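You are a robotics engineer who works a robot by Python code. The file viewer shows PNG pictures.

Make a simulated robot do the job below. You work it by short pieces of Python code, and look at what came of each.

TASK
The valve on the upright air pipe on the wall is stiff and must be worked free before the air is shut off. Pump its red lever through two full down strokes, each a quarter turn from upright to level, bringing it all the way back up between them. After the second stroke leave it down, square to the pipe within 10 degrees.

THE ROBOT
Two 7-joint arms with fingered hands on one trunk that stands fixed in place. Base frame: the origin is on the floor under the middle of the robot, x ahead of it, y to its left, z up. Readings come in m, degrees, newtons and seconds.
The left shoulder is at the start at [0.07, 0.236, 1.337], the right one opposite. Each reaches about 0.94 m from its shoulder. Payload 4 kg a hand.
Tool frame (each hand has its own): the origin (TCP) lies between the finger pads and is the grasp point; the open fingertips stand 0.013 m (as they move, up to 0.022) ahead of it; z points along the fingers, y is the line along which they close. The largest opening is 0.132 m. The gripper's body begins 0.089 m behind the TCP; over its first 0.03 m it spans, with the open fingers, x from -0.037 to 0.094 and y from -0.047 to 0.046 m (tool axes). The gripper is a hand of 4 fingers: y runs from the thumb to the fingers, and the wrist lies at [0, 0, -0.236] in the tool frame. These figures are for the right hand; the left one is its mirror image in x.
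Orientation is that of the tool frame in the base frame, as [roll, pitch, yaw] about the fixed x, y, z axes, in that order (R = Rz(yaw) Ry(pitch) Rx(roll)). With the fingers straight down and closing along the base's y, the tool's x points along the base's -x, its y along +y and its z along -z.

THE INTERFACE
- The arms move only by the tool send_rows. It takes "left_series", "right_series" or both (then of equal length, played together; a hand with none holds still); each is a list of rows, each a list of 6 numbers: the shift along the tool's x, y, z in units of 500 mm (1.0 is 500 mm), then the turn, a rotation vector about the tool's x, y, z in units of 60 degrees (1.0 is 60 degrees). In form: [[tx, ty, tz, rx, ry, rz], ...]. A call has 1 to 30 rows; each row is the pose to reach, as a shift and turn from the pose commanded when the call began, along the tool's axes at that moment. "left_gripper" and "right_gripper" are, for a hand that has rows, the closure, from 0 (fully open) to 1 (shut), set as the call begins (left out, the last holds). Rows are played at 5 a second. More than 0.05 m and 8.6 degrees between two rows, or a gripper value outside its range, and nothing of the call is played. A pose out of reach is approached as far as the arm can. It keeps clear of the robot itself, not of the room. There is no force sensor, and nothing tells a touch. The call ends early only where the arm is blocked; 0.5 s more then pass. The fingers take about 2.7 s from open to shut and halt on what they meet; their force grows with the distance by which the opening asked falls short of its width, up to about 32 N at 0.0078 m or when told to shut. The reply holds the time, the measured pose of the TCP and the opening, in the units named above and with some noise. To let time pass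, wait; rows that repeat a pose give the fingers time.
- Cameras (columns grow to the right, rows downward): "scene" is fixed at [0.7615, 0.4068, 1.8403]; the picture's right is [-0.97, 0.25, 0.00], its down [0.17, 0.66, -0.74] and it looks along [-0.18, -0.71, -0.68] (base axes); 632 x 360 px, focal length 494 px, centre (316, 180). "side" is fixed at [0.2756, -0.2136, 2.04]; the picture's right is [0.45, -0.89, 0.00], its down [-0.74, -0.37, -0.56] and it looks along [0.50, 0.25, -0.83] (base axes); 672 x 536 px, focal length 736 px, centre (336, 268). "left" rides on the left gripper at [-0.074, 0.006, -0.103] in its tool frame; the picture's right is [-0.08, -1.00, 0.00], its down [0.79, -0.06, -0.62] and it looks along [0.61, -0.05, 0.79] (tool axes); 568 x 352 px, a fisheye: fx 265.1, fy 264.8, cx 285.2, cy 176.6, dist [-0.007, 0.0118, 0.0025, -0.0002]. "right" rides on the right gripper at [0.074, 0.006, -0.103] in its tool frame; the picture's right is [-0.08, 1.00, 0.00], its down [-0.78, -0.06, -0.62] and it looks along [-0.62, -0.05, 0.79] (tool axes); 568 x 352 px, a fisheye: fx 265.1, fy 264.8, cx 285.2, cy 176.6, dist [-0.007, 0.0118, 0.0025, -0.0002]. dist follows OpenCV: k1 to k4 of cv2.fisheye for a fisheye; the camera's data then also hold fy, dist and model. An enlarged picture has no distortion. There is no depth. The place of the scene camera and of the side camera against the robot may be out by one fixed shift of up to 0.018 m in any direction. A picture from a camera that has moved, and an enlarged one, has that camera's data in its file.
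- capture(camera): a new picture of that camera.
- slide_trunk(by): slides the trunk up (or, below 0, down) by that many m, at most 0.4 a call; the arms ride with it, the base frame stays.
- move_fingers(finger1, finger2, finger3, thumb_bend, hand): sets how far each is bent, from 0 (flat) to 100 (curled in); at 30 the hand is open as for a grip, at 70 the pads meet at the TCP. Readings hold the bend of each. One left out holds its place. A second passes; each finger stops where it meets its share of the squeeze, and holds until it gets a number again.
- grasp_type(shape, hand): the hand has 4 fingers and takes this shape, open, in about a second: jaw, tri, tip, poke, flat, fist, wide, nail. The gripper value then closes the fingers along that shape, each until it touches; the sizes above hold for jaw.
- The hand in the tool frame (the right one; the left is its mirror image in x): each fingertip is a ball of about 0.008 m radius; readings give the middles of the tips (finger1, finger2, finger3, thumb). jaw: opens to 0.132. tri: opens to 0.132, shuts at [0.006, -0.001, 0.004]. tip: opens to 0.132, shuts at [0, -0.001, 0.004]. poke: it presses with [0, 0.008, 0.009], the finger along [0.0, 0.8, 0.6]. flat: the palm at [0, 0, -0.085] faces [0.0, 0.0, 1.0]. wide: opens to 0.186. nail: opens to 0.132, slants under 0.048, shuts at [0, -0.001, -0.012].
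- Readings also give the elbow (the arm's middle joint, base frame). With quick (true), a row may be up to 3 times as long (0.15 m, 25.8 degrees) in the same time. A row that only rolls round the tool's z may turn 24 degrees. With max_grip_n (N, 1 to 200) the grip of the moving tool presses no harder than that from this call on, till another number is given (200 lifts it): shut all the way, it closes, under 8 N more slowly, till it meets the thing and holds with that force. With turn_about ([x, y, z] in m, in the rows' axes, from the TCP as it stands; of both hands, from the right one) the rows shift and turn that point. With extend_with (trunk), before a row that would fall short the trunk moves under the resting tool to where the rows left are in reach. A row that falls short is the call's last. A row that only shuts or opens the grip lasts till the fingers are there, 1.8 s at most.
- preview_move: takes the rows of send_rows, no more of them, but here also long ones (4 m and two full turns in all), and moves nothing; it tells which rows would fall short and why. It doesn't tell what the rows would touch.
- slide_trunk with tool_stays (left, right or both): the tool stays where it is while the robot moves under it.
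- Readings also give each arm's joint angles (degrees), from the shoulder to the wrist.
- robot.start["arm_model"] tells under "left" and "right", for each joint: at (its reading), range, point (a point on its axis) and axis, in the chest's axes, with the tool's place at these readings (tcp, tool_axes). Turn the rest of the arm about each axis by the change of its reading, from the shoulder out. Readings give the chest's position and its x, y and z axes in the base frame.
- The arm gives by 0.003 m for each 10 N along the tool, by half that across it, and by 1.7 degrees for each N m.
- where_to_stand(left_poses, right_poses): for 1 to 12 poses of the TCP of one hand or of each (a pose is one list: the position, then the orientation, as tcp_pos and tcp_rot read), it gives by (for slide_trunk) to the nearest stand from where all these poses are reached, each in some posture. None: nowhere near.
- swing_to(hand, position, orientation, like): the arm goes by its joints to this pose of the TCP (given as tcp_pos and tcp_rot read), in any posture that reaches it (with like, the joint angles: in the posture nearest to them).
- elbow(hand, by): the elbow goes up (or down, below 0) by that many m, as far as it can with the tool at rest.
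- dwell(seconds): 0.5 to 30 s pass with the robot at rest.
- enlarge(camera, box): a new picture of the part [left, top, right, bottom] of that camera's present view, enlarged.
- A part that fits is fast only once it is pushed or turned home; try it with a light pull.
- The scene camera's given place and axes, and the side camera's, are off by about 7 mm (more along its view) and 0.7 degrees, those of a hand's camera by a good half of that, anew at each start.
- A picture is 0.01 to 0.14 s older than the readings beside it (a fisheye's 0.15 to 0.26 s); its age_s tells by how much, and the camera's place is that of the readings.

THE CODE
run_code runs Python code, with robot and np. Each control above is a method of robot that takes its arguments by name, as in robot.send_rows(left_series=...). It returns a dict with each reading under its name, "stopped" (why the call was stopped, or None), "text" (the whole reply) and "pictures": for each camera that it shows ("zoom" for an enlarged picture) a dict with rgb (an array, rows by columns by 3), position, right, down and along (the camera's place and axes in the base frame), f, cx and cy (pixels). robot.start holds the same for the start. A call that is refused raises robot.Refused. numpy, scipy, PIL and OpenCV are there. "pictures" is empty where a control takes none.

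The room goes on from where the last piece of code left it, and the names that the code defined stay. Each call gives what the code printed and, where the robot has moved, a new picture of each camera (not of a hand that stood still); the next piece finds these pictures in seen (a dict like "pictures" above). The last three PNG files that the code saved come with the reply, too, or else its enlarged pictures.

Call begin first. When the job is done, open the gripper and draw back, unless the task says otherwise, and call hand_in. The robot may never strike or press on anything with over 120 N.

Request:
begin()

```text
The code runs in /workdir/runs/start0.
time_s: 0.0
left_tcp_pos: [0.4721, 0.11, 1.4332]
left_tcp_rot: [180.0, -0.2, -180.0]
left_opening: 0.1316
left_shape: jaw
left_bend: [30.0, 30.0, 30.0, 30.0]
left_fingertips: [[-0.023, 0.0743, 0.005], [-0.0003, 0.0737, 0.0049], [0.0227, 0.0741, 0.0049], [0.0004, -0.0769, 0.0037]]
left_joint angles: [164.5, 1.7, -141.2, 80.9, -79.0, 78.8, -131.4]
left_elbow: [0.1848, 0.2238, 1.6656]
right_tcp_pos: [0.3551, -0.2064, 1.3765]
right_tcp_rot: [180.0, -0.2, 179.9]
right_opening: 0.1319
right_shape: jaw
right_bend: [30.0, 30.0, 30.0, 30.0]
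right_fingertips: [[0.0231, 0.0738, 0.005], [0.0007, 0.0745, 0.0043], [-0.0236, 0.0742, 0.0049], [-0.0005, -0.0751, 0.0043]]
right_joint angles: [-6.8, 146.6, 52.5, 117.3, -82.1, 64.5, 64.5]
right_elbow: [0.1271, -0.4051, 1.6332]
trunk travel left (down, up): [-0.816, 0.124]
chest position: [0.0028, -0.0, 1.3349]
chest axes: [[1.0, 0.0001, -0.0021], [-0.0001, 1.0, -0.0004], [0.0021, 0.0004, 1.0]]
at 0 s; pictures: scene, right, left, side
```

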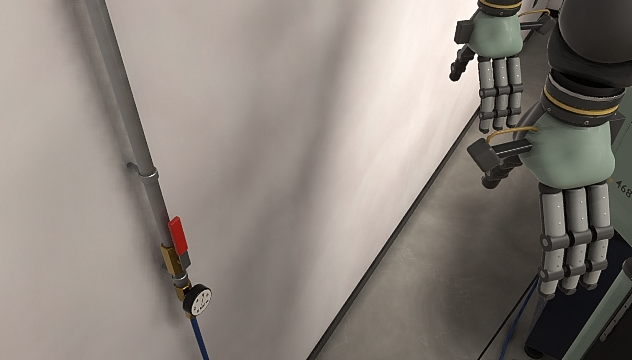

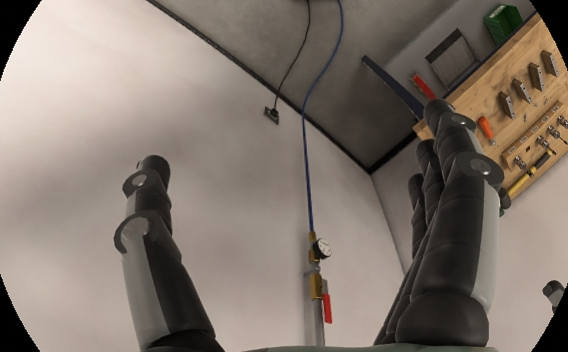

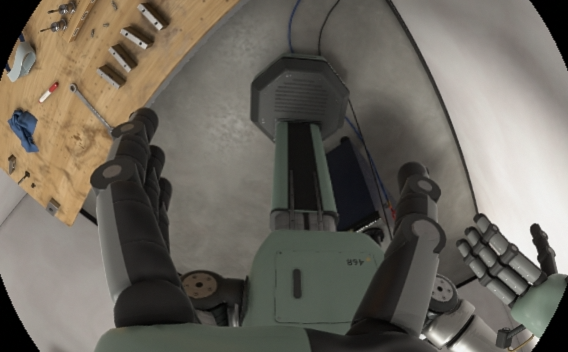

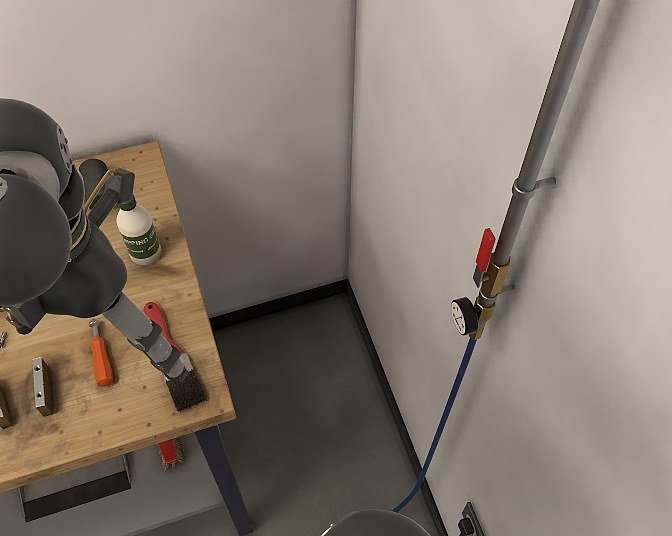

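```python
import pprint
print(robot.start.keys())
pprint.pprint(robot.start['arm_model'])
for k,p in robot.start['pictures'].items():
    print(k,{a:b for a,b in p.items() if a!='rgb'})
from PIL import Image
z1=robot.enlarge(camera='scene',box=[130,200,250,330])
z2=robot.enlarge(camera='side',box=[430,210,540,350])
z3=robot.enlarge(camera='right',box=[280,220,360,340])
for z in (z1,z2,z3):
    print({a:b for a,b in z['pictures']['zoom'].items() if a!='rgb'}, z['pictures']['zoom']['rgb'].shape)
```

```text
dict_keys(['stopped', 'text', 'time_s', 'left_tcp_pos', 'left_tcp_rot', 'left_opening', 'left_shape', 'left_bend', 'left_fingertips', 'left_joint angles', 'left_elbow', 'right_tcp_pos', 'right_tcp_rot', 'right_opening', 'right_shape', 'right_bend', 'right_fingertips', 'right_joint angles', 'right_elbow', 'trunk travel left (down, up)', 'chest position', 'chest axes', 'pictures', 'arm_model'])
{'left': {'at': [164.52, 1.71, -141.24, 80.94, -79.02, 78.82, -131.35],
          'axis': [[0.0, -1.0, -0.0004],
                   [-0.9643, -0.0001, 0.265],
                   [-0.2648, -0.0295, -0.9638],
                   [0.5975, 0.7795, -0.188],
                   [-0.1424, -0.1276, -0.9815],
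                   [-0.6609, 0.7504, -0.0017],
                   [-0.0031, -0.0005, 1.0]],
          'point': [[0.0672, 0.1617, 0.0004],
                    [0.0672, 0.235, 0.0004],
                    [0.0948, 0.2381, 0.1009],
                    [0.183, 0.2256, 0.3293],
                    [0.4085, 0.0578, 0.3504],
                    [0.4663, 0.1087, 0.3354],
                    [0.4665, 0.1087, 0.2804]],
          'range': [[-66.0, 170.0],
                    [-23.0, 147.0],
                    [-147.0, 147.0],
                    [2.0, 144.0],
                    [-84.0, 84.0],
                    [-115.0, 115.0],
                    [-172.0, 172.0]],
          'slides': [False, False, False, False, False, False, False],
          'tcp': [0.4671, 0.1088, 0.099],
          'tool_axes': [[-1.0, -0.0003, -0.0031],
                        [-0.0003, 1.0, 0.0005],
                        [0.0031, 0.0005, -1.0]]},
 'right': {'at': [-6.78, 146.55, 52.51, 117.28, -82.11, 64.48, 64.53],
           'axis': [[0.0, -1.0, -0.0004],
                    [-0.9932, 0.0, 0.116],
                    [0.0968, -0.5515, 0.8285],
                    [-0.7492, 0.5076, 0.4254],
                    [0.3863, -0.1868, 0.9032],
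                    [0.43, 0.9028, 0.0028],
                    [0.0029, 0.0017, -1.0]],
           'point': [[0.0672, -0.1628, 0.0003],
                     [0.0672, -0.236, 0.0002],
                     [0.0773, -0.2935, 0.0866],
                     [0.1214, -0.4068, 0.2995],
                     [0.2842, -0.177, 0.3121],
                     [0.3483, -0.2074, 0.2784],
                     [0.3484, -0.2073, 0.2234]],
           'range': [[-66.0, 170.0],
                     [-23.0, 147.0],
                     [-147.0, 147.0],
                     [2.0, 144.0],
                     [-84.0, 84.0],
                     [-115.0, 115.0],
                     [-172.0, 172.0]],
           'slides': [False, False, False, False, False, False, False],
           'tcp': [0.349, -0.207, 0.0421],
           'tool_axes': [[-1.0, 0.0, -0.0029],
                         [0.0, 1.0, 0.0017],
                         [0.0029, 0.0017, -1.0]]}}
scene {'position': array([0.7615, 0.4068, 1.8403]), 'right': array([-0.9686,  0.2484,  0.    ]), 'down': array([ 0.1682,  0.6558, -0.7359]), 'along': array([-0.1828, -0.7129, -0.677 ]), 'f': 494.5, 'cx': 316.0, 'cy': 180.0, 'age_s': 0.086}
right {'position': array([ 0.2807, -0.2005,  1.4797]), 'right': array([ 7.69e-02,  9.97e-01, -5.00e-04]), 'down': array([ 0.7859, -0.0603,  0.6155]), 'along': array([ 0.6136, -0.0477, -0.7882]), 'f': 265.1, 'cx': 285.2, 'cy': 176.6, 'fy': 264.8, 'dist': array([-0.007 ,  0.0118,  0.0025, -0.0002]), 'model': 'fisheye', 'age_s': 0.223}
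left {'position': array([0.549 , 0.1171, 1.5363]), 'right': array([ 7.82e-02, -9.97e-01, -2.00e-04]), 'down': array([-0.7834, -0.0616,  0.6185]), 'along': array([-0.6166, -0.0482, -0.7859]), 'f': 265.1, 'cx': 285.2, 'cy': 176.6, 'fy': 264.8, 'dist': array([-0.007 ,  0.0118,  0.0025, -0.0002]), 'model': 'fisheye', 'age_s': 0.204}
side {'position': array([ 0.2756, -0.2136,  2.04  ]), 'right': array([ 0.4472, -0.8944,  0.    ]), 'down': array([-0.7433, -0.3716, -0.5562]), 'along': array([ 0.4975,  0.2487, -0.8311]), 'f': 736.3, 'cx': 336.0, 'cy': 268.0, 'age_s': 0.105}
{'position': array([0.7615, 0.4068, 1.8403]), 'right': array([-0.9686,  0.2484,  0.    ]), 'down': array([ 0.1682,  0.6558, -0.7359]), 'along': array([-0.1828, -0.7129, -0.677 ]), 'f': 1369.5, 'cx': 664.9, 'cy': -55.4, 'age_s': 0.086} (360, 632, 3)
{'position': array([ 0.2756, -0.2136,  2.04  ]), 'right': array([ 0.4472, -0.8944,  0.    ]), 'down': array([-0.7433, -0.3716, -0.5562]), 'along': array([ 0.4975,  0.2487, -0.8311]), 'f': 2819.1, 'cx': -234.5, 'cy': 222.1, 'age_s': 0.105} (536, 672, 3)
{'position': array([ 0.2807, -0.2005,  1.4797]), 'right': array([ 7.69e-02,  9.97e-01, -5.00e-04]), 'down': array([ 0.7859, -0.0603,  0.6155]), 'along': array([ 0.6136, -0.0477, -0.7882]), 'f': 998.6, 'cx': 127.6, 'cy': -165.2, 'age_s': 0.223} (568, 568, 3)
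at 0 s; pictures: 002_zoom.png, 003_zoom.png, 004_zoom.png
```

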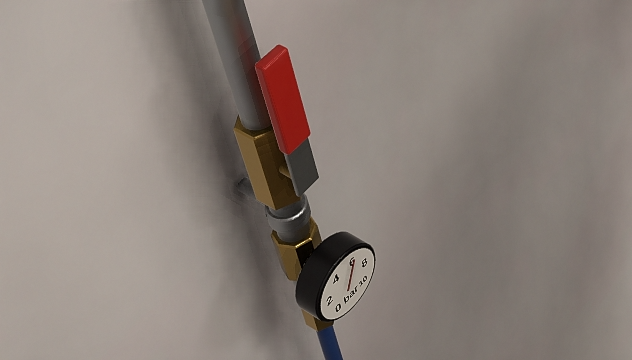

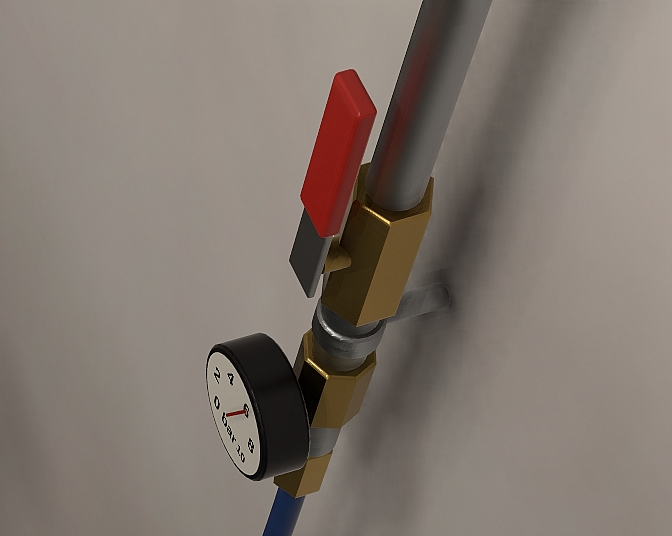

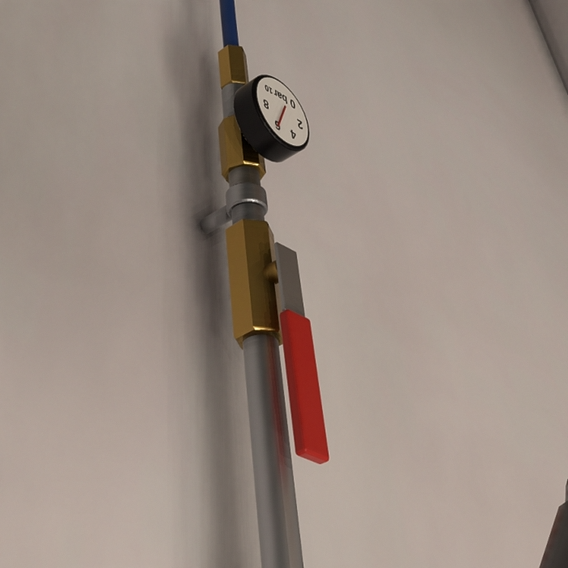

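```python
import cv2
from scipy.spatial.transform import Rotation as Rot
def ray(p,u,v):
    if p.get('model')=='fisheye':
        K=np.array([[p['f'],0,p['cx']],[0,p['fy'],p['cy']],[0,0,1]])
        x,y=cv2.fisheye.undistortPoints(np.array([[[u,v]]],float),K,np.array(p['dist'],float))[0,0]
    else:
        x=(u-p['cx'])/p['f']; y=(v-p['cy'])/p['f']
    d=np.array(p['along'])+x*np.array(p['right'])+y*np.array(p['down'])
    return np.array(p['position']),d/np.linalg.norm(d)
def tri(obs):
    A=np.zeros((3,3));b=np.zeros(3);rs=[]
    for p,u,v in obs:
        o,d=ray(p,u,v);M=np.eye(3)-np.outer(d,d);A+=M;b+=M@o;rs.append((o,M))
    X=np.linalg.solve(A,b)
    return X,[round(float(np.linalg.norm(M@(X-o))),4) for o,M in rs]
def proj(p,X):
    d=np.array(X)-p['position'];c=np.array([d@p['right'],d@p['down'],d@p['along']])
    if p.get('model')=='fisheye':
        K=np.array([[p['f'],0,p['cx']],[0,p['fy'],p['cy']],[0,0,1]])
        return cv2.fisheye.projectPoints(c.reshape(1,1,3),np.zeros(3),np.zeros(3),K,np.array(p['dist'],float))[0][0,0]
    return np.array([p['cx']+p['f']*c[0]/c[2],p['cy']+p['f']*c[1]/c[2]])
def onplane(p,u,v,P0,n):
    o,d=ray(p,u,v);return o+d*((np.array(P0)-o)@n)/(d@n)
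a,b,c=[z['pictures']['zoom'] for z in (z1,z2,z3)]
np.set_printoptions(precision=4,suppress=True)
print('top',tri([(a,271,55),(b,355,92),(c,313,457)]))
print('gauge',tri([(a,349,283),(b,232,413),(c,280,113)]))
print('bottom corner +x',tri([(a,300,195),(b,290,261),(c,296,251)]))
print('bottom corner -x',tri([(a,318,177),(b,309,296),(c,277,243)]))
print('red low +x',tri([(a,289,153),(b,301,199),(c,310,320)]))
print('red low -x',tri([(a,310,134),(b,322,236),(c,286,311)]))
S=robot.start['pictures']
for cam,pts in (('scene',[(318,358),(400,236),(475,118)]),('side',[(348,292),(385,385),(440,520),(215,330),(340,293)])):
    for u,v in pts: print(cam,onplane(S[cam],u,v,[0,0,0],np.array([0,0,1.])))
```

```text
top (array([ 0.8503, -0.1457,  1.2819]), [0.0062, 0.0123, 0.009])
gauge (array([ 0.841 , -0.1359,  1.0767]), [0.0066, 0.012, 0.0084])
bottom corner +x (array([ 0.8553, -0.139 ,  1.1676]), [0.006, 0.0123, 0.0084])
bottom corner -x (array([ 0.844 , -0.1504,  1.168 ]), [0.0061, 0.0122, 0.0082])
red low +x (array([ 0.854 , -0.137 ,  1.2096]), [0.0057, 0.0116, 0.0081])
red low -x (array([ 0.8419, -0.1496,  1.2095]), [0.0063, 0.0123, 0.0084])
scene [ 0.515  -0.5229  0.    ]
scene [-0.0331 -1.0368  0.    ]
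scene [-0.8604 -1.8443  0.    ]
side [1.43   0.3197 0.    ]
side [1.1834 0.0751 0.    ]
side [ 0.8873 -0.2232  0.    ]
side [1.1154 0.6331 0.    ]
side [1.4149 0.3413 0.    ]
at 0 s; pictures: none, as the robot has not moved
```

```python
from scipy.optimize import least_squares
AM=robot.start['arm_model']
def fk(hand,q):
    m=AM[hand];R=np.eye(3);T=np.zeros(3);pts=[]
    for i in range(7):
        ax=np.array(m['axis'][i]);ax=ax/np.linalg.norm(ax);p=np.array(m['point'][i])
        pts.append(R@p+T)
        Ri=Rot.from_rotvec(ax*np.radians(q[i]-m['at'][i])).as_matrix()
        T=T+R@(p-Ri@p);R=R@Ri
    return R@np.array(m['tcp'])+T,R@np.array(m['tool_axes']).T,pts
C0=np.array(robot.start['chest position'])
def ik(hand,P,R,q0,C=C0,w=0.002):
    rg=np.array(AM[hand]['range']);mid=rg.mean(1);hw=(rg[:,1]-rg[:,0])/2
    def f(q):
        p,r,_=fk(hand,q)
        return np.r_[(p+C-P)*10,Rot.from_matrix(r.T@R).as_rotvec()*2,w*((q-mid)/hw)**3*10]
    s=least_squares(f,np.clip(q0,rg[:,0]+1,rg[:,1]-1),bounds=(rg[:,0],rg[:,1]))
    return s.x,np.linalg.norm(s.fun[:6])
n=np.array([-1,1,0])/2**.5;t=np.array([1,1,0])/2**.5;up=np.array([0,0,1.])
R0=np.column_stack([-up,t,-n])
piv=np.array([0.85,-0.146,1.18])
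def lever_pose(ang,r,out=0,piv_=None):
    pv=piv if piv_ is None else piv_
    Q=Rot.from_rotvec(-n*np.radians(ang)).as_matrix()  # + = clockwise seen from the front
    return pv+Q@(up*r)+n*out,Q@R0
def rpy(R): return Rot.from_matrix(R).as_euler('xyz',degrees=True)
def Rm(e): return Rot.from_euler('xyz',e,degrees=True).as_matrix()
rng=np.random.default_rng(0)
P,R=lever_pose(0,0.075)
rg=np.array(AM['left']['range']);sol=[]
for i in range(25):
    q,e=ik('left',P,R,rng.uniform(rg[:,0],rg[:,1]))
    if e<0.01 and not any(np.abs(q-s).max()<8 for s in sol): sol.append(q);print(q.round(0),(fk('left',q)[2][3]+C0).round(2))
for s in sol:
    print('--')
    for ang,out in ((0,.25),(0,.12),(90,0),(-90,0)):
        q,e=ik('left',*lever_pose(ang,0.075,out),s);print(ang,out,q.round(0),round(e,3),(fk('left',q)[2][3]+C0).round(2))
print(robot.where_to_stand(left_poses=[list(p)+list(rpy(r)) for p,r in [lever_pose(a_,0.075) for a_ in (-90,0,45,90)]])['text'])
```

```text
[  95.    5. -123.   54.   21.   -7. -156.] [0.42 0.24 1.35]
[ 61.  -2. -35.  54. -22.  -7. 124.] [0.39 0.21 1.19]
--
0 0.25 [ 117.   38. -146.  111.   40.  -20. -172.] 0.001 [0.34 0.43 1.44]
0 0.12 [ 102.   25. -126.   87.   26.  -16. -167.] 0.0 [0.39 0.36 1.39]
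90 0 [ 117.  -23. -147.   75.  -20.  -47. -172.] 1.023 [0.36 0.08 1.45]
-90 0 [  74.   -1.  -81.   25.    5.   21. -106.] 0.001 [0.41 0.2  1.25]
--
0 0.25 [ 29.  16.  -9. 110. -46. -22. 137.] 0.0 [0.26 0.33 1.06]
0 0.12 [ 43.   7. -22.  87. -33. -20. 126.] 0.0 [0.33 0.27 1.1 ]
90 0 [ 64.   5. -73.  61.   4.  -6.  61.] 0.0 [0.39 0.23 1.19]
-90 0 [ 72. -20.  74.  15. -24. -35. 107.] 0.0 [0.39 0.15 1.24]
solution.py:74: UserWarning: Gimbal lock detected. Setting third angle to zero since it is not possible to uniquely determine all angles.
by: None
at 0 s; pictures: scene, side
```

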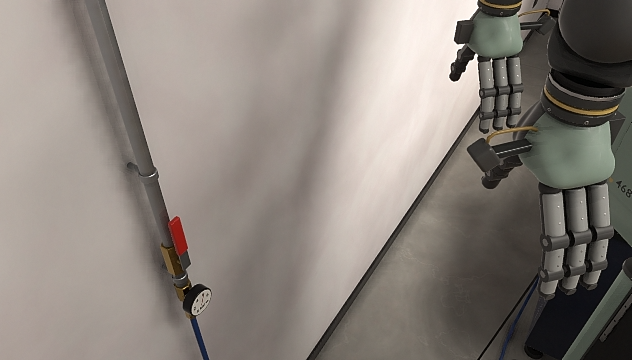

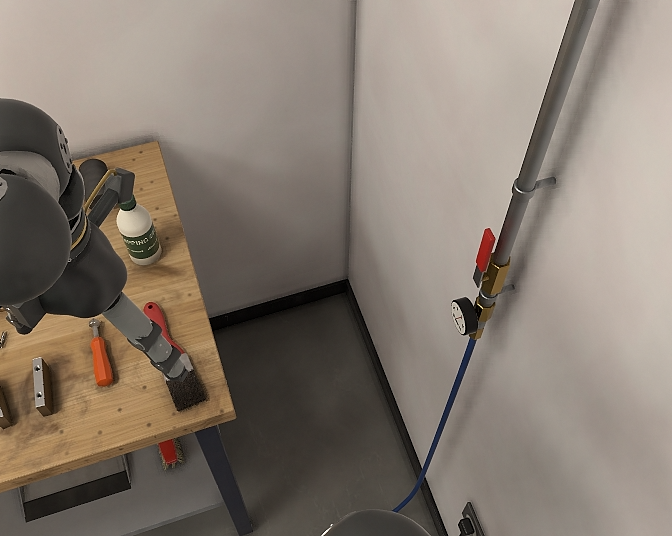

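```python
import warnings;warnings.filterwarnings('ignore')
print('bench corner',tri([(S['side'],235,418),(S['left'],70,226)]))
for uv in [(158,141),(0,485)]:
    print(onplane(S['side'],*uv,[0,0,0.9],up))
for a_ in (-90,-45,0,45,90):
    p,r=lever_pose(a_,0.075)
    print(a_,rpy(r),robot.where_to_stand(left_poses=[list(p)+list(rpy(r))])['text'])
Rz180=np.diag([-1,-1,1.])
for hand in ('right','left'):
  for flip in (np.eye(3),Rz180):
    P,R=lever_pose(0,0.075);R=R@flip
    rg=np.array(AM[hand]['range']);sol=[]
    for i in range(12):
        q,e=ik(hand,P,R,rng.uniform(rg[:,0],rg[:,1]))
        if e<0.01 and not any(np.abs(q-s).max()<8 for s in sol): sol.append(q)
    for s in sol:
        print('--',hand,flip[0,0])
        for ang,out in ((0,.25),(0,0),(90,0),(-90,0)):
            p,r=lever_pose(ang,0.075,out)
            q,e=ik(hand,p,r@flip,s);print(ang,out,q.round(0),round(e,3),(fk(hand,q)[2][3]+C0).round(2))
```

```text
bench corner (array([0.5023, 0.0383, 1.5025]), [0.097, 0.097])
[1.0782 0.6067 0.9   ]
[0.3608 0.4135 0.9   ]
-90 [ -90.    0. -135.] by: None
-45 [ -90.   45. -135.] by: None
0 [45. 90.  0.] by: 0.0
45 [90. 45. 45.] by: -0.1
90 [90.  0. 45.] by: -0.1
-- right 1.0
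0 0.25 [  84.  -10.  -95.   64.   -0. -115.    7.] 0.389 [ 0.4  -0.14  1.3 ]
0 0 [ 86.   1. -93.  47. -17. -91.  22.] 0.0 [ 0.42 -0.21  1.31]
90 0 [  82.   15. -103.   70.    4. -100.  103.] 0.0 [ 0.41 -0.3   1.28]
-90 0 [ 78. -19. -99.  10.   0. -69. -77.] 0.282 [ 0.38 -0.1   1.26]
-- right -1.0
0 0.25 [  84.  -10.  -95.   64.   -1. -115. -172.] 0.389 [ 0.4  -0.14  1.3 ]
0 0 [  89.   -5.  -95.   37.  -46.  -86. -131.] 0.0 [ 0.41 -0.17  1.33]
90 0 [  80.   14.  -93.   67.  -31. -100.  -50.] 0.0 [ 0.41 -0.29  1.28]
-90 0 [  90.  -22. -147.   24.  -63.  -37. -172.] 0.613 [ 0.39 -0.09  1.31]
-- right -1.0
0 0.25 [  86.  -12. -103.   61.   19. -115.  172.] 0.411 [ 0.4  -0.13  1.3 ]
0 0 [ 77.  -7. -93.  32.  52. -82. 138.] 0.0 [ 0.4  -0.16  1.26]
90 0 [ 46. -23. -13.  54.  70.   0. 164.] 0.001 [ 0.32 -0.09  1.14]
-90 0 [ 78. -19. -99.  10.   0. -69. 103.] 0.283 [ 0.38 -0.1   1.26]
-- left 1.0
0 0.25 [ 29.  16.  -9. 110. -46. -22. 137.] 0.0 [0.26 0.33 1.06]
0 0 [ 61.  -2. -35.  54. -22.  -7. 124.] 0.0 [0.39 0.21 1.19]
90 0 [ 64.   5. -73.  61.   4.  -6.  61.] 0.0 [0.39 0.23 1.19]
-90 0 [ 72. -20.  74.  15. -24. -35. 107.] 0.0 [0.39 0.15 1.24]
-- left 1.0
0 0.25 [ 117.   38. -146.  111.   40.  -20. -172.] 0.001 [0.34 0.43 1.44]
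0 0 [  95.    5. -123.   54.   21.   -7. -156.] 0.0 [0.42 0.24 1.35]
90 0 [ 117.  -23. -147.   75.  -20.  -47. -172.] 1.023 [0.36 0.08 1.45]
-90 0 [  74.   -1.  -81.   25.    5.   21. -106.] 0.001 [0.41 0.2  1.25]
-- left -1.0
0 0.25 [ 39.  38. -35. 112. -23. -16. -30.] 0.0 [0.27 0.43 1.13]
0 0 [ 74.   8. -71.  55.  -4.  -1. -23.] 0.0 [0.41 0.25 1.25]
90 0 [  71.    6.  -87.   61.   11.   -8. -106.] 0.0 [0.4  0.24 1.23]
-90 0 [ 73.  -1. -71.  26.  -2.  21.  64.] 0.001 [0.4  0.2  1.24]
at 0 s; pictures: scene, side
```

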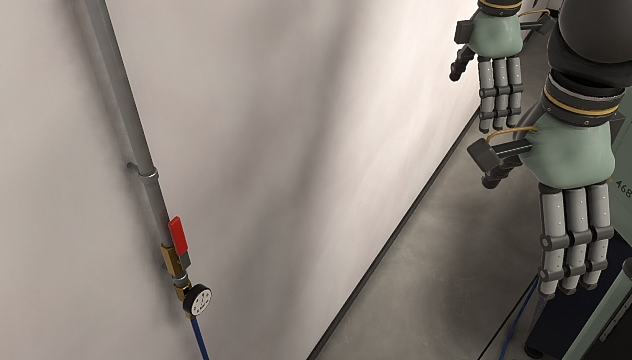

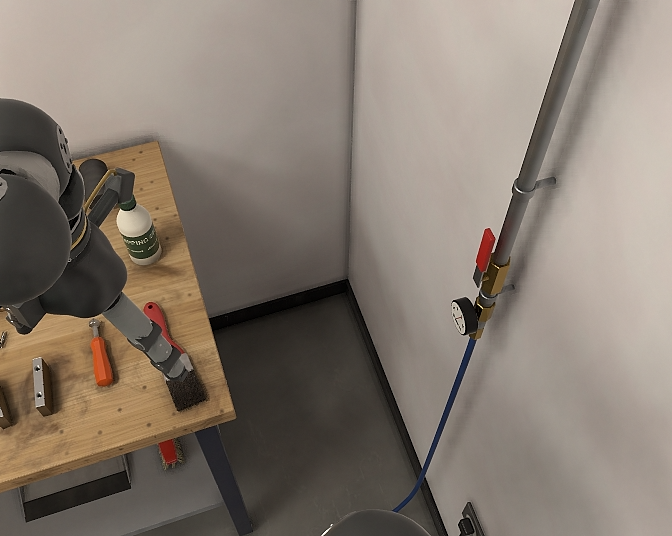

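```python
P,R=lever_pose(0,0.095,0.28)
q,e=ik('left',P,R,[29,16,-9,110,-46,-22,137]);print(q,e,fk('left',q)[2][3]+C0)
like=[40,40,-38,115,-22,-16,148]
try:
    r=robot.swing_to(hand='left',position=list(P),orientation=[45,90,0],like=like)
    print(r['text'])
except robot.Refused as ex: print('refused',ex)
print(Rm([45,90,0]),R0)
```

```text
[ 28.6883  19.5828  -6.789  115.5444 -49.34   -22.384  143.2405] 0.00017285956026617352 [0.2557 0.3481 1.0626]
time_s: 7.1
left_tcp_pos: [0.6521, 0.0525, 1.2749]
left_tcp_rot: [157.8, 89.7, 112.6]
left_opening: 0.1317
left_shape: jaw
left_bend: [30.0, 30.0, 30.0, 30.0]
left_fingertips: [[-0.023, 0.0743, 0.005], [-0.0003, 0.0737, 0.0049], [0.0227, 0.0741, 0.0049], [0.0004, -0.0769, 0.0037]]
left_joint angles: [74.0, 57.7, -81.5, 118.2, 2.9, -14.5, 169.6]
left_elbow: [0.2746, 0.514, 1.2807]
right_tcp_pos: [0.3547, -0.2051, 1.3765]
right_tcp_rot: [-179.9, -0.2, 179.9]
right_opening: 0.1319
right_shape: jaw
right_bend: [30.0, 30.0, 30.0, 30.0]
right_fingertips: [[0.0231, 0.0738, 0.005], [0.0007, 0.0745, 0.0043], [-0.0236, 0.0742, 0.0049], [-0.0005, -0.0751, 0.0043]]
right_joint angles: [-6.7, 146.5, 52.5, 117.4, -82.1, 64.5, 64.5]
right_elbow: [0.1218, -0.4059, 1.6349]
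trunk travel left (down, up): [-0.816, 0.124]
chest position: [0.0033, 0.0032, 1.3356]
chest axes: [[1.0, -0.0001, -0.0024], [0.0001, 1.0, -0.0013], [0.0024, 0.0013, 1.0]]
[[ 0.      0.7071  0.7071]
 [ 0.      0.7071 -0.7071]
 [-1.      0.      0.    ]] [[-0.      0.7071  0.7071]
 [-0.      0.7071 -0.7071]
 [-1.      0.     -0.    ]]
at 7 s; pictures: scene, left, side
```

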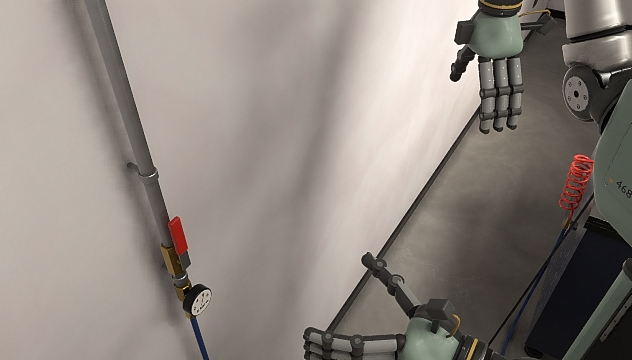

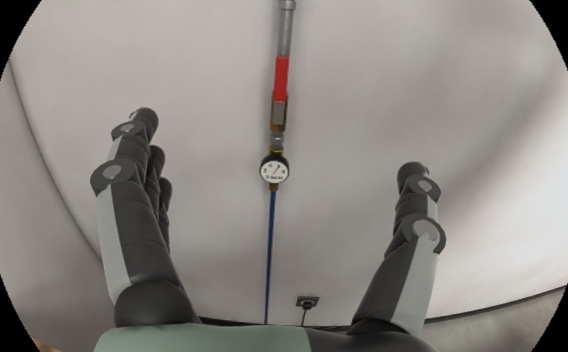

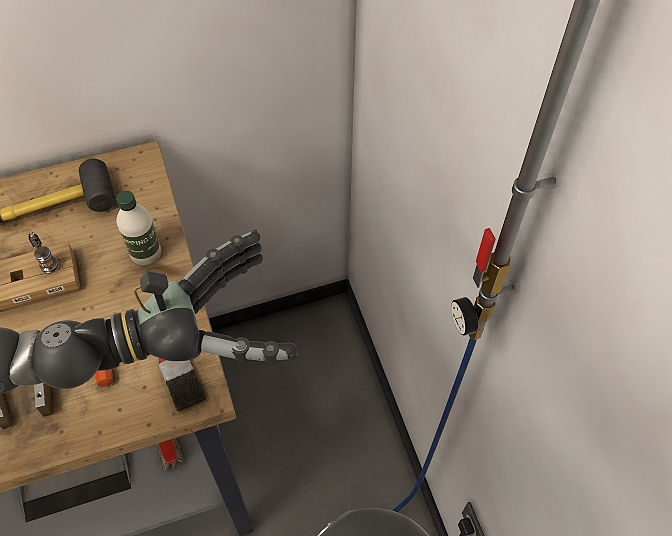

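```python
cmdP,cmdR=P.copy(),R.copy()
def rows_for(poses):
    return [list(cmdR.T@(p-cmdP)/0.5)+list(np.degrees(Rot.from_matrix(cmdR.T@r_).as_rotvec())/60) for p,r_ in poses]
def brief(r):
    print('t',r['time_s'],'stop',r['stopped'],'pos',r['left_tcp_pos'],'open',r['left_opening'],'q',r['left_joint angles'],'elb',r['left_elbow'])
    dp=np.array(r['left_tcp_pos'])-cmdP;dr=np.degrees(Rot.from_matrix(cmdR.T@Rm(r['left_tcp_rot'])).as_rotvec())
    print('  err tool mm',(cmdR.T@dp*1000).round(1),'deg',dr.round(1),'bend',r['left_bend'])
def play(poses,**kw):
    global cmdP,cmdR,last
    last=robot.send_rows(left_series=[[float(x) for x in row] for row in rows_for(poses)],**kw)
    cmdP,cmdR=poses[-1][0].copy(),poses[-1][1].copy()
    brief(last)
    if last['stopped']: print(last['text'])
    return last
def goto(p,r_,step=0.025,astep=5,**kw):
    rv=Rot.from_matrix(cmdR.T@r_).as_rotvec()
    N=int(max(1,np.ceil(np.linalg.norm(p-cmdP)/step),np.ceil(np.degrees(np.linalg.norm(rv))/astep)))
    return play([(cmdP+(p-cmdP)*k/N,cmdR@Rot.from_rotvec(rv*k/N).as_matrix()) for k in range(1,N+1)],**kw)
def zoomat(cam,X,half):
    pic=robot.capture(camera=cam)['pictures'][cam]
    u,v=proj(pic,X);H,W=pic['rgb'].shape[:2]
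    box=[max(0,u-half),max(0,v-half),min(W,u+half),min(H,v+half)]
    return robot.enlarge(camera=cam,box=[int(x) for x in box])['pictures']['zoom']
V=[]
for off,dz,out in ((0.0,-0.02,0.11),(0.10,-0.02,0.11),(-0.10,-0.02,0.11)):
    p=piv+up*(0.06+dz)+n*out+t*off
    goto(p,R0)
    robot.dwell(seconds=0.5)
    V.append(zoomat('left',piv+up*0.035,85))
    Image.fromarray(V[-1]['rgb']).save(f'v{len(V)}.png')
```

```text
t 9.7 stop None pos [0.7721, -0.0697, 1.2201] open 0.1317 q [63.2, 26.9, -68.6, 85.4, -2.4, -9.4, 155.1] elb [0.3641, 0.3626, 1.2006]
  err tool mm [-0.1 -1.1  1. ] deg [0.2 0.3 0.1] bend [30.0, 30.0, 30.0, 30.0]
t 11.6 stop None pos [0.8426, 0.0037, 1.2203] open 0.1317 q [65.5, 26.3, -63.3, 69.2, -9.0, 5.5, 153.8] elb [0.3712, 0.3666, 1.2163]
  err tool mm [-0.3  0.6 -1.1] deg [0.3 0.4 0.2] bend [30.0, 30.0, 30.0, 30.0]
t 14.6 stop None pos [0.7004, -0.1391, 1.2197] open 0.1317 q [57.3, 21.9, -67.1, 96.2, 0.4, -22.9, 148.2] elb [0.3573, 0.3424, 1.1665]
  err tool mm [ 0.3 -0.9 -0.7] deg [0.2 0.3 0.1] bend [30.0, 30.0, 30.0, 30.0]
at 15 s; pictures: scene, left, side, v1.png, v2.png, v3.png
```

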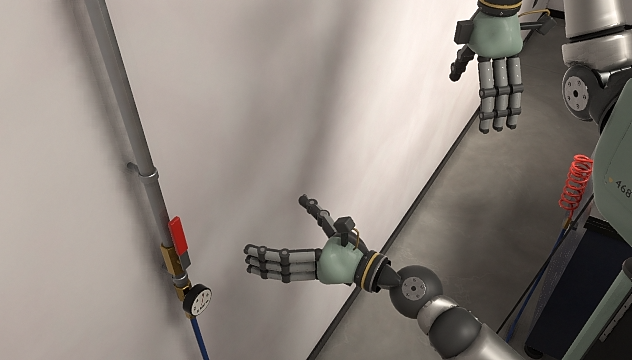

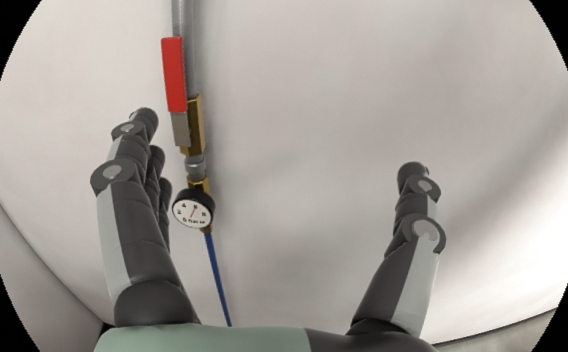

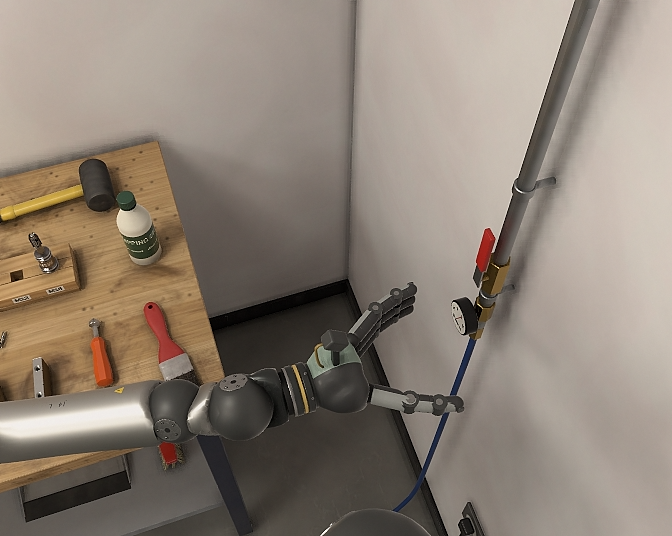

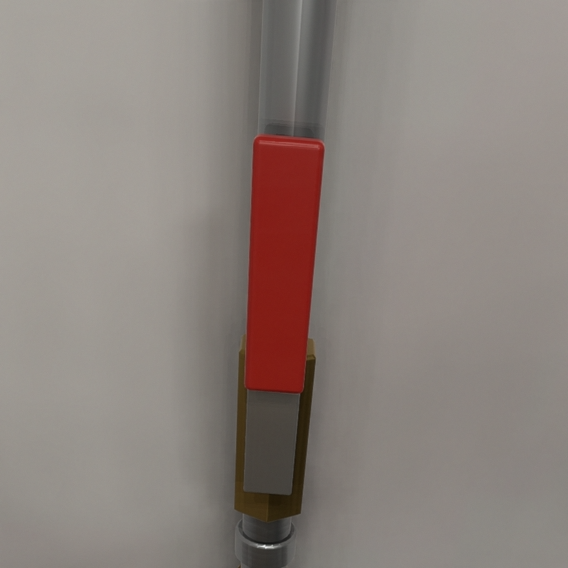

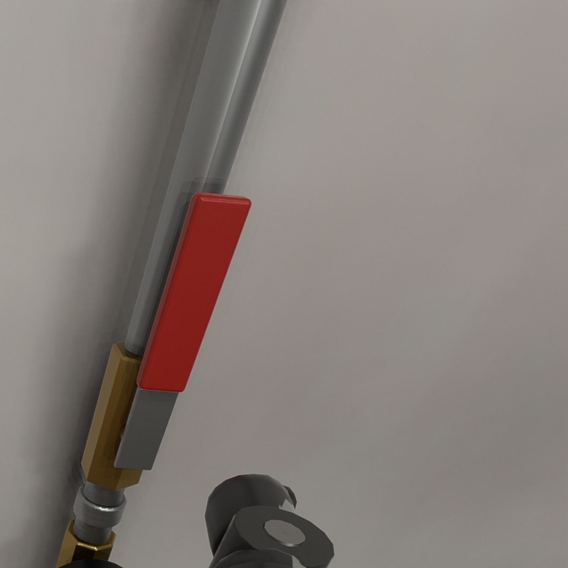

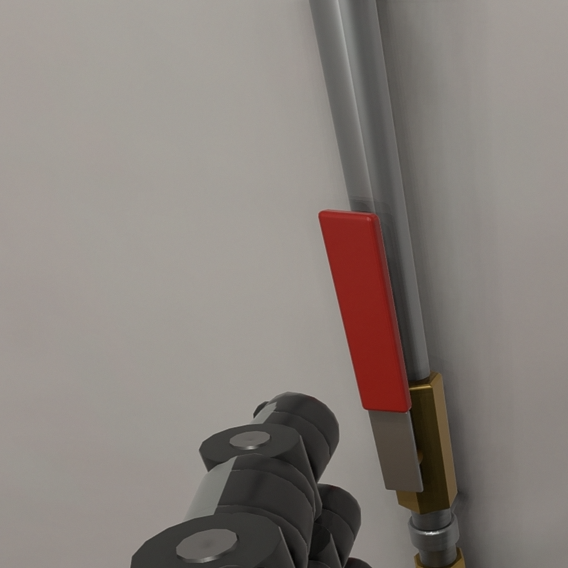

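```python
def wl(X): d=X-piv;return (np.array([d@t,d@n,d@up])*1000).round(1)
pts={'grey BL':[(245,492),(116,467),(386,489)],'grey BR':[(292,494),(150,469),(421,491)],
'red BL':[(246,389),(141,388),(363,409)],'red BR':[(303,391),(184,391),(405,411)],
'red TL':[(255,143),(199,200),(319,216)],'red TR':[(323,147),(251,203),(372,220)],
'hex low front':[(268,521),(111,490),(423,514)]}
X={}
for k,uv in pts.items():
    X[k],res=tri([(V[i],*uv[i]) for i in range(3)]);print(k,X[k],wl(X[k]),res)
# stem from the start views, on its own camera-consistent plane
for nm,p,st,gb in (('scene',a,(284,170),((300,195),(318,177))),('side',b,(338,259),((290,261),(309,296))),('right',c,(271,271),((296,251),(277,243)))):
    # shift camera so that lever's bottom edge agrees
    mid=(X['grey BL']+X['grey BR'])/2
    o,d=ray(p,*np.mean(gb,0));sh=(mid-o)-d*((mid-o)@d)
    pp=dict(p);pp['position']=p['position']+sh
    print(nm,'shift',sh,'stem',wl(onplane(pp,*st,mid,t)))
    globals()['c_'+nm]=pp
Image.fromarray(np.hstack([cv2.resize(b['rgb'][190:330,270:430],None,fx=4,fy=4,interpolation=cv2.INTER_CUBIC),cv2.resize(c['rgb'][210:350,210:330],None,fx=4,fy=4,interpolation=cv2.INTER_CUBIC)])).save('stem.png')
```

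```text
grey BL [ 0.8719 -0.1502  1.1445] [ 12.5 -18.5 -35.5] [0.001, 0.0005, 0.0006]
grey BR [ 0.8601 -0.1624  1.1445] [ -4.5 -18.7 -35.5] [0.0015, 0.0009, 0.0008]
red BL [ 0.8709 -0.1479  1.1869] [ 13.4 -16.1   6.9] [0.0009, 0.0005, 0.0005]
red BR [ 0.857  -0.1605  1.1877] [ -5.2 -15.2   7.7] [0.0013, 0.0007, 0.0007]
red TL [ 0.8716 -0.1488  1.2592] [ 13.3 -17.2  79.2] [0.0009, 0.0006, 0.0005]
red TR [ 0.8582 -0.1618  1.2596] [ -5.4 -16.9  79.6] [0.0009, 0.0007, 0.0005]
hex low front [ 0.8785 -0.1693  1.1185] [  3.7 -36.6 -61.5] [0.0017, 0.001, 0.0008]
scene shift [ 0.0198  0.0058 -0.0023] stem [  4.  -38.6 -32.4]
side shift [-0.0081 -0.0185 -0.007 ] stem [  4.  -33.2 -29.2]
right shift [-0.002 -0.009 -0.005] stem [  4.  -33.4 -26.1]
at 15 s; pictures: stem.png
```

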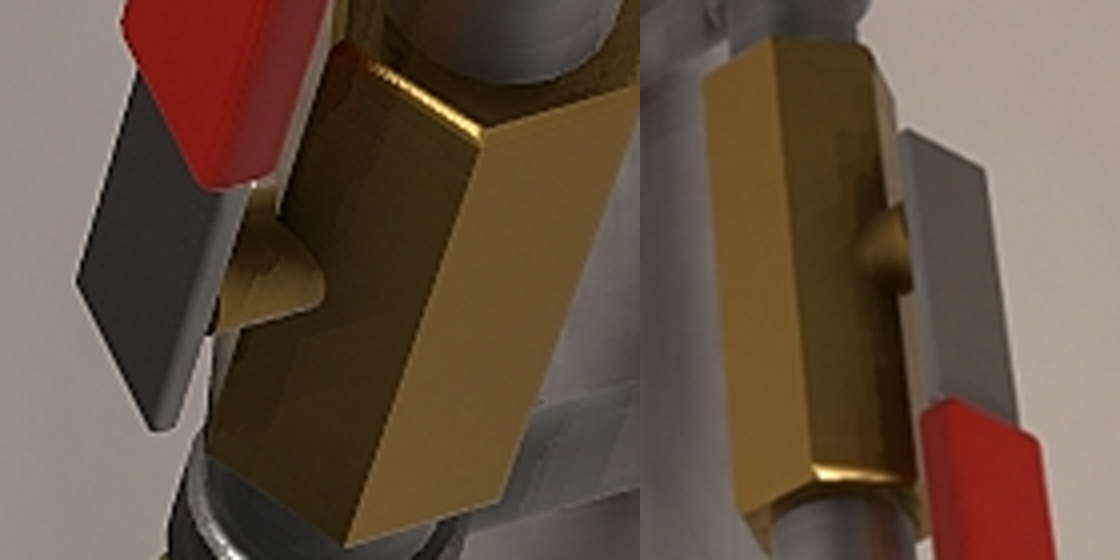

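```python
piv=piv+t*0.004+n*(-0.020);piv[2]=1.157
print(piv)
POSES=[]
def view(p,r_):
    goto(p,r_)
    rr=robot.dwell(seconds=0.5)
    z=zoomat('left',piv+up*0.04,80)
    z['tcp']=np.array(rr['left_tcp_pos']);z['R']=Rm(rr['left_tcp_rot'])
    V.append(z);Image.fromarray(z['rgb']).save(f'v{len(V)}.png')
# yawed view from the right of the valve
Ry=Rot.from_euler('z',40,degrees=True).as_matrix()@R0
view(piv+up*0.0-Ry[:,2]*0.13,Ry)
# rolled 90 deg clockwise
R90=lever_pose(90,0)[1]
view(piv+up*0.04+n*0.13+t*0.03,R90)
R170=lever_pose(170,0)[1]
view(piv+up*0.05+n*0.13,R170)
```

```text
[ 0.867  -0.1573  1.157 ]
t 18.0 stop None pos [0.7377, -0.1473, 1.1571] open 0.1317 q [55.0, -5.9, -83.8, 69.9, 58.9, -48.5, 118.1] elb [0.3529, 0.1697, 1.1419]
  err tool mm [-0.1 -1.3  0.3] deg [-0.1  0.2 -0.2] bend [30.0, 30.0, 30.0, 30.0]
t 23.6 stop None pos [0.7957, -0.0446, 1.198] open 0.1317 q [86.2, 27.1, -110.2, 78.2, 22.4, -6.9, 91.1] elb [0.3924, 0.3669, 1.3034]
  err tool mm [-0.7  1.  -0.1] deg [-0.2  0.  -0.1] bend [30.0, 30.0, 30.0, 30.0]
t 28.0 stop None pos [0.7759, -0.0673, 1.2064] open 0.1317 q [95.2, 23.5, -123.7, 82.5, 28.6, -14.7, 19.1] elb [0.399, 0.3479, 1.3504]
  err tool mm [-0.7  0.6  2. ] deg [-0.1 -0.  -0.3] bend [30.0, 30.0, 30.0, 30.0]
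at 28 s; pictures: scene, left, side, v4.png, v5.png, v6.png
```

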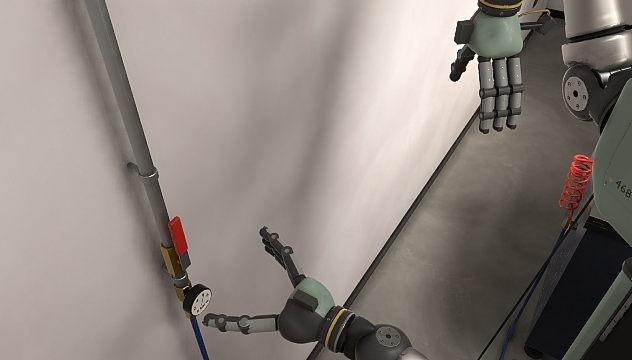

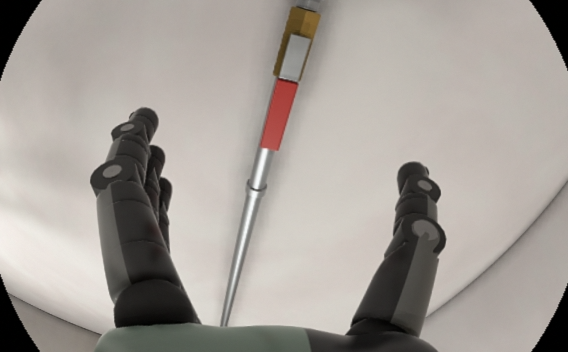

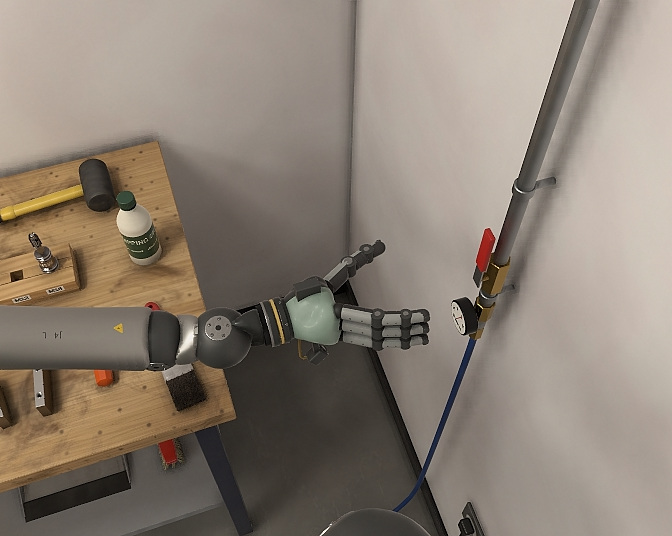

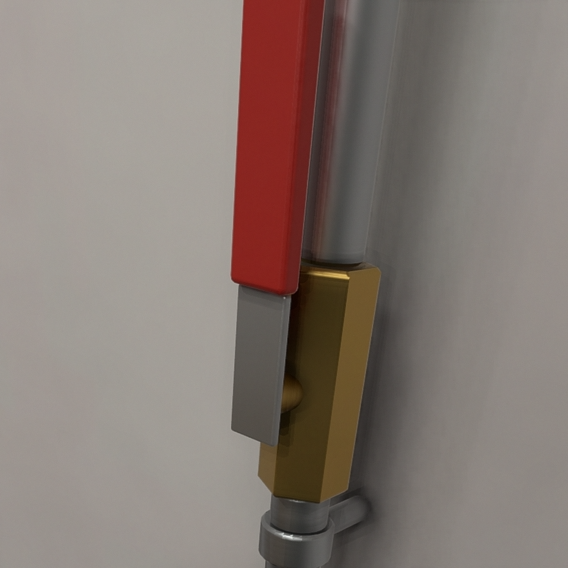

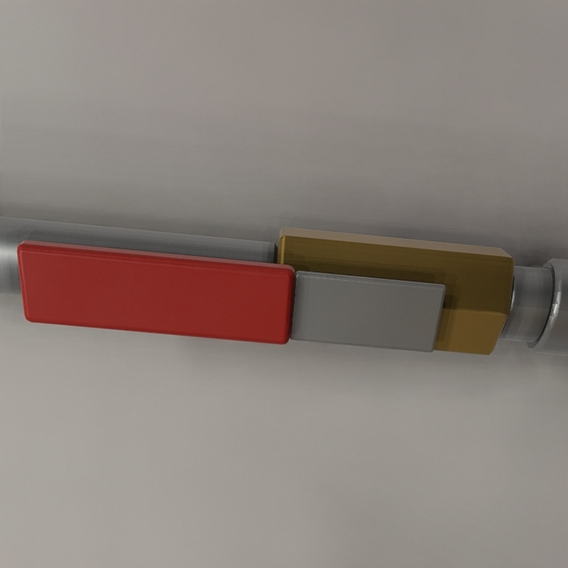

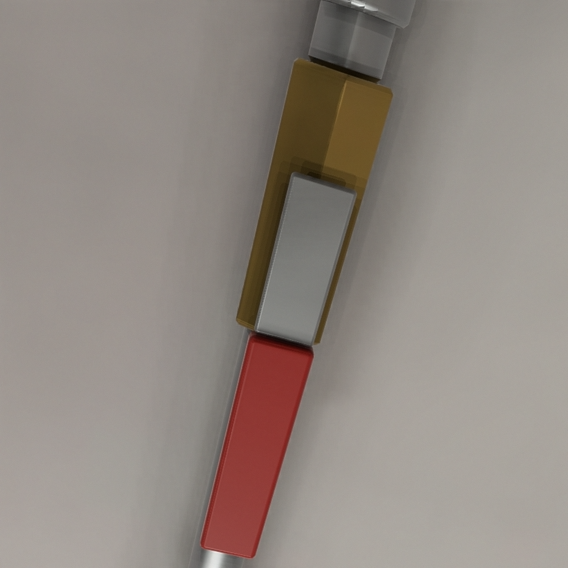

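```python
obs={k:{i:uv[i] for i in range(3)} for k,uv in pts.items()}
for k,uv in {'grey BL':(232,430),'grey BR':(275,446),'red BL':(233,281),'red BR':(289,293),'hex low front':(272,495)}.items(): obs[k][3]=uv
for k,uv in {'grey BL':(432,350),'grey BR':(443,285),'red BL':(287,341),'red BR':(292,268),'red TL':(27,320),'red TR':(20,246),'hex low front':(506,311)}.items(): obs[k][4]=uv
for k,uv in {'grey BL':(356,194),'grey BR':(292,178),'red BL':(312,351),'red BR':(252,339),'red TL':(253,556),'red TR':(203,548),'hex low front':(345,81)}.items(): obs[k][5]=uv
for i in range(3): V[i]['R']=R0
def corr(z,m):
    Rt=z['R'];Q=Rt@Rot.from_rotvec(m[3:6]).as_matrix()@Rt.T
    zz=dict(z);zz['position']=z['position']+Rt@m[:3]
    for k in('right','down','along'): zz[k]=Q@z[k]
    return zz
keys=list(obs)
def f(x):
    m=x[:6];Vs=[corr(z,m) for z in V[:6]];res=[]
    for j,k in enumerate(keys):
        for i,uv in obs[k].items(): res+=list((proj(Vs[i],x[6+3*j:9+3*j])-uv)/3)
    return np.r_[res,m[:3]/0.003,m[3:]/0.006]
s=least_squares(f,np.r_[np.zeros(6),np.concatenate([X[k] for k in keys])],x_scale=0.001)
mount=s.x[:6];print(mount[:3]*1000,np.degrees(mount[3:]),np.sqrt(np.mean(s.fun**2))*3)
for j,k in enumerate(keys): X[k]=s.x[6+3*j:9+3*j];print(k,X[k],wl(X[k]))
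v4=corr(V[3],mount);tc=np.mean([wl(X[k])[0] for k in keys])/1000
print('stem apex',wl(onplane(v4,301,394,piv+t*(tc-0.007),t)))
print('hex corner lo',wl(onplane(v4,320,502,piv+t*(tc-0.016),t)),'hi',wl(onplane(v4,350,277,piv+t*(tc-0.016),t)))
print('pipe edges',wl(onplane(v4,315,130,piv+t*tc,t)),wl(onplane(v4,380,130,piv+t*tc,t)))
print('red back',wl(onplane(v4,298,290,piv+t*(tc-0.010),t)))
v5=corr(V[4],mount)
for uv in ((506,311),(276,290)): print(wl(onplane(v5,*uv,X['hex low front'],n)))
```

```text
[-7.21    1.9159 -5.8707] [ 0.3723 -0.2661 -0.1181] 1.9934299449738617
grey BL [ 0.8677 -0.1461  1.1533] [ 8.5  7.4 -3.7]
grey BR [ 0.8553 -0.1581  1.1539] [-8.8  7.7 -3.1]
red BL [ 0.8668 -0.1442  1.1952] [ 9.1  9.4 38.2]
red BR [ 0.8536 -0.1576  1.1958] [-9.6  9.2 38.8]
red TL [ 0.8666 -0.1439  1.2678] [  9.2   9.7 110.8]
red TR [ 0.8533 -0.1567  1.2681] [ -9.2  10.2 111.1]
hex low front [ 0.8706 -0.1618  1.131 ] [ -0.6  -5.7 -26. ]
stem apex [-7.2 -5.1  9.3]
hex corner lo [-16.2  -9.6 -23.9] hi [-16.2  -9.6  42.3]
pipe edges [-0.2 -8.5 73.6] [ -0.2 -39.1  74.4]
red back [-10.2   5.5  39.3]
[ -1.2  -5.7 -26.4]
[-1.3 -5.7 42.3]
at 28 s; pictures: none, as the robot has not moved
```

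```python
piv=piv+n*0.006+t*(-0.0002);piv[2]=1.166   # pivot, in the lever's mid-plane
print(piv)
goto(piv+up*0.05+n*0.13,lever_pose(80,0)[1],astep=8)
goto(*lever_pose(0,0.072,0.09),astep=7)
for g in (0.5,0.7,0.85):
    r=play([(cmdP,cmdR)]*3,left_gripper=g);r=robot.dwell(seconds=0.7);print(g,r['left_opening'],r['left_fingertips'])
pic=robot.capture(camera='left')['pictures']['left'];pic['R']=R0
im=pic['rgb'].copy();im=cv2.resize(im,None,fx=2,fy=2,interpolation=cv2.INTER_CUBIC)
for tip in r['left_fingertips']:
    Xw=np.array(r['left_tcp_pos'])+Rm(r['left_tcp_rot'])@tip
    for pp,col in ((pic,(255,255,0)),(corr(pic,mount),(0,255,0))):
        u,v=proj(pp,Xw);rad=0.008/np.linalg.norm(Xw-pp['position'])*265*2
        cv2.circle(im,(int(u*2),int(v*2)),int(rad),col,1)
Image.fromarray(im).save('tips.png')
```

```text
[ 0.8626 -0.1532  1.166 ]
t 31.4 stop None pos [0.7702, -0.0623, 1.2165] open 0.1317 q [79.8, 30.0, -96.3, 85.9, 13.4, -10.5, 91.8] elb [0.3787, 0.3826, 1.2818]
  err tool mm [-1.1  0.3  0.4] deg [ 0.1  0.2 -0.1] bend [30.0, 30.0, 30.0, 30.0]
t 34.4 stop None pos [0.7987, -0.0913, 1.2372] open 0.1317 q [65.9, 21.5, -67.3, 78.0, -4.4, -7.7, 155.2] elb [0.3785, 0.3381, 1.2113]
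  err tool mm [ 0.8 -1.4  1. ] deg [ 0.3 -0.2 -0.2] bend [30.0, 30.0, 30.0, 30.0]
t 36.6 stop None pos [0.7989, -0.0913, 1.2374] open 0.0663 q [66.0, 21.5, -67.3, 78.0, -4.3, -7.7, 155.1] elb [0.3785, 0.3367, 1.2119]
  err tool mm [ 0.6 -1.3  1.2] deg [ 0.2 -0.3 -0.1] bend [50.0, 50.0, 50.0, 50.0]
0.5 0.0658 [[-0.0226, 0.04, 0.0053], [-0.0002, 0.0398, 0.0053], [0.0228, 0.0408, 0.0046], [0.0002, -0.0433, 0.0038]]
t 38.9 stop None pos [0.7989, -0.0913, 1.2374] open 0.0395 q [66.0, 21.5, -67.3, 78.0, -4.3, -7.7, 155.1] elb [0.3785, 0.3367, 1.2119]
  err tool mm [ 0.6 -1.3  1.2] deg [ 0.2 -0.3 -0.1] bend [58.0, 58.0, 58.0, 58.0]
0.7 0.0399 [[-0.0227, 0.0286, 0.0052], [0.0003, 0.0282, 0.0053], [0.0236, 0.0292, 0.0054], [0.0005, -0.0286, 0.0027]]
t 41.2 stop None pos [0.7989, -0.0913, 1.2374] open 0.0197 q [66.0, 21.5, -67.3, 78.0, -4.3, -7.7, 155.1] elb [0.3785, 0.3367, 1.2119]
  err tool mm [ 0.6 -1.3  1.2] deg [ 0.4 -0.3 -0.1] bend [64.0, 64.0, 64.0, 64.0]
0.85 0.0195 [[-0.0235, 0.0176, 0.0044], [0.0012, 0.0162, 0.0046], [0.0231, 0.0165, 0.0047], [0.0006, -0.0191, 0.0044]]
at 42 s; pictures: scene, left, side, tips.png
```

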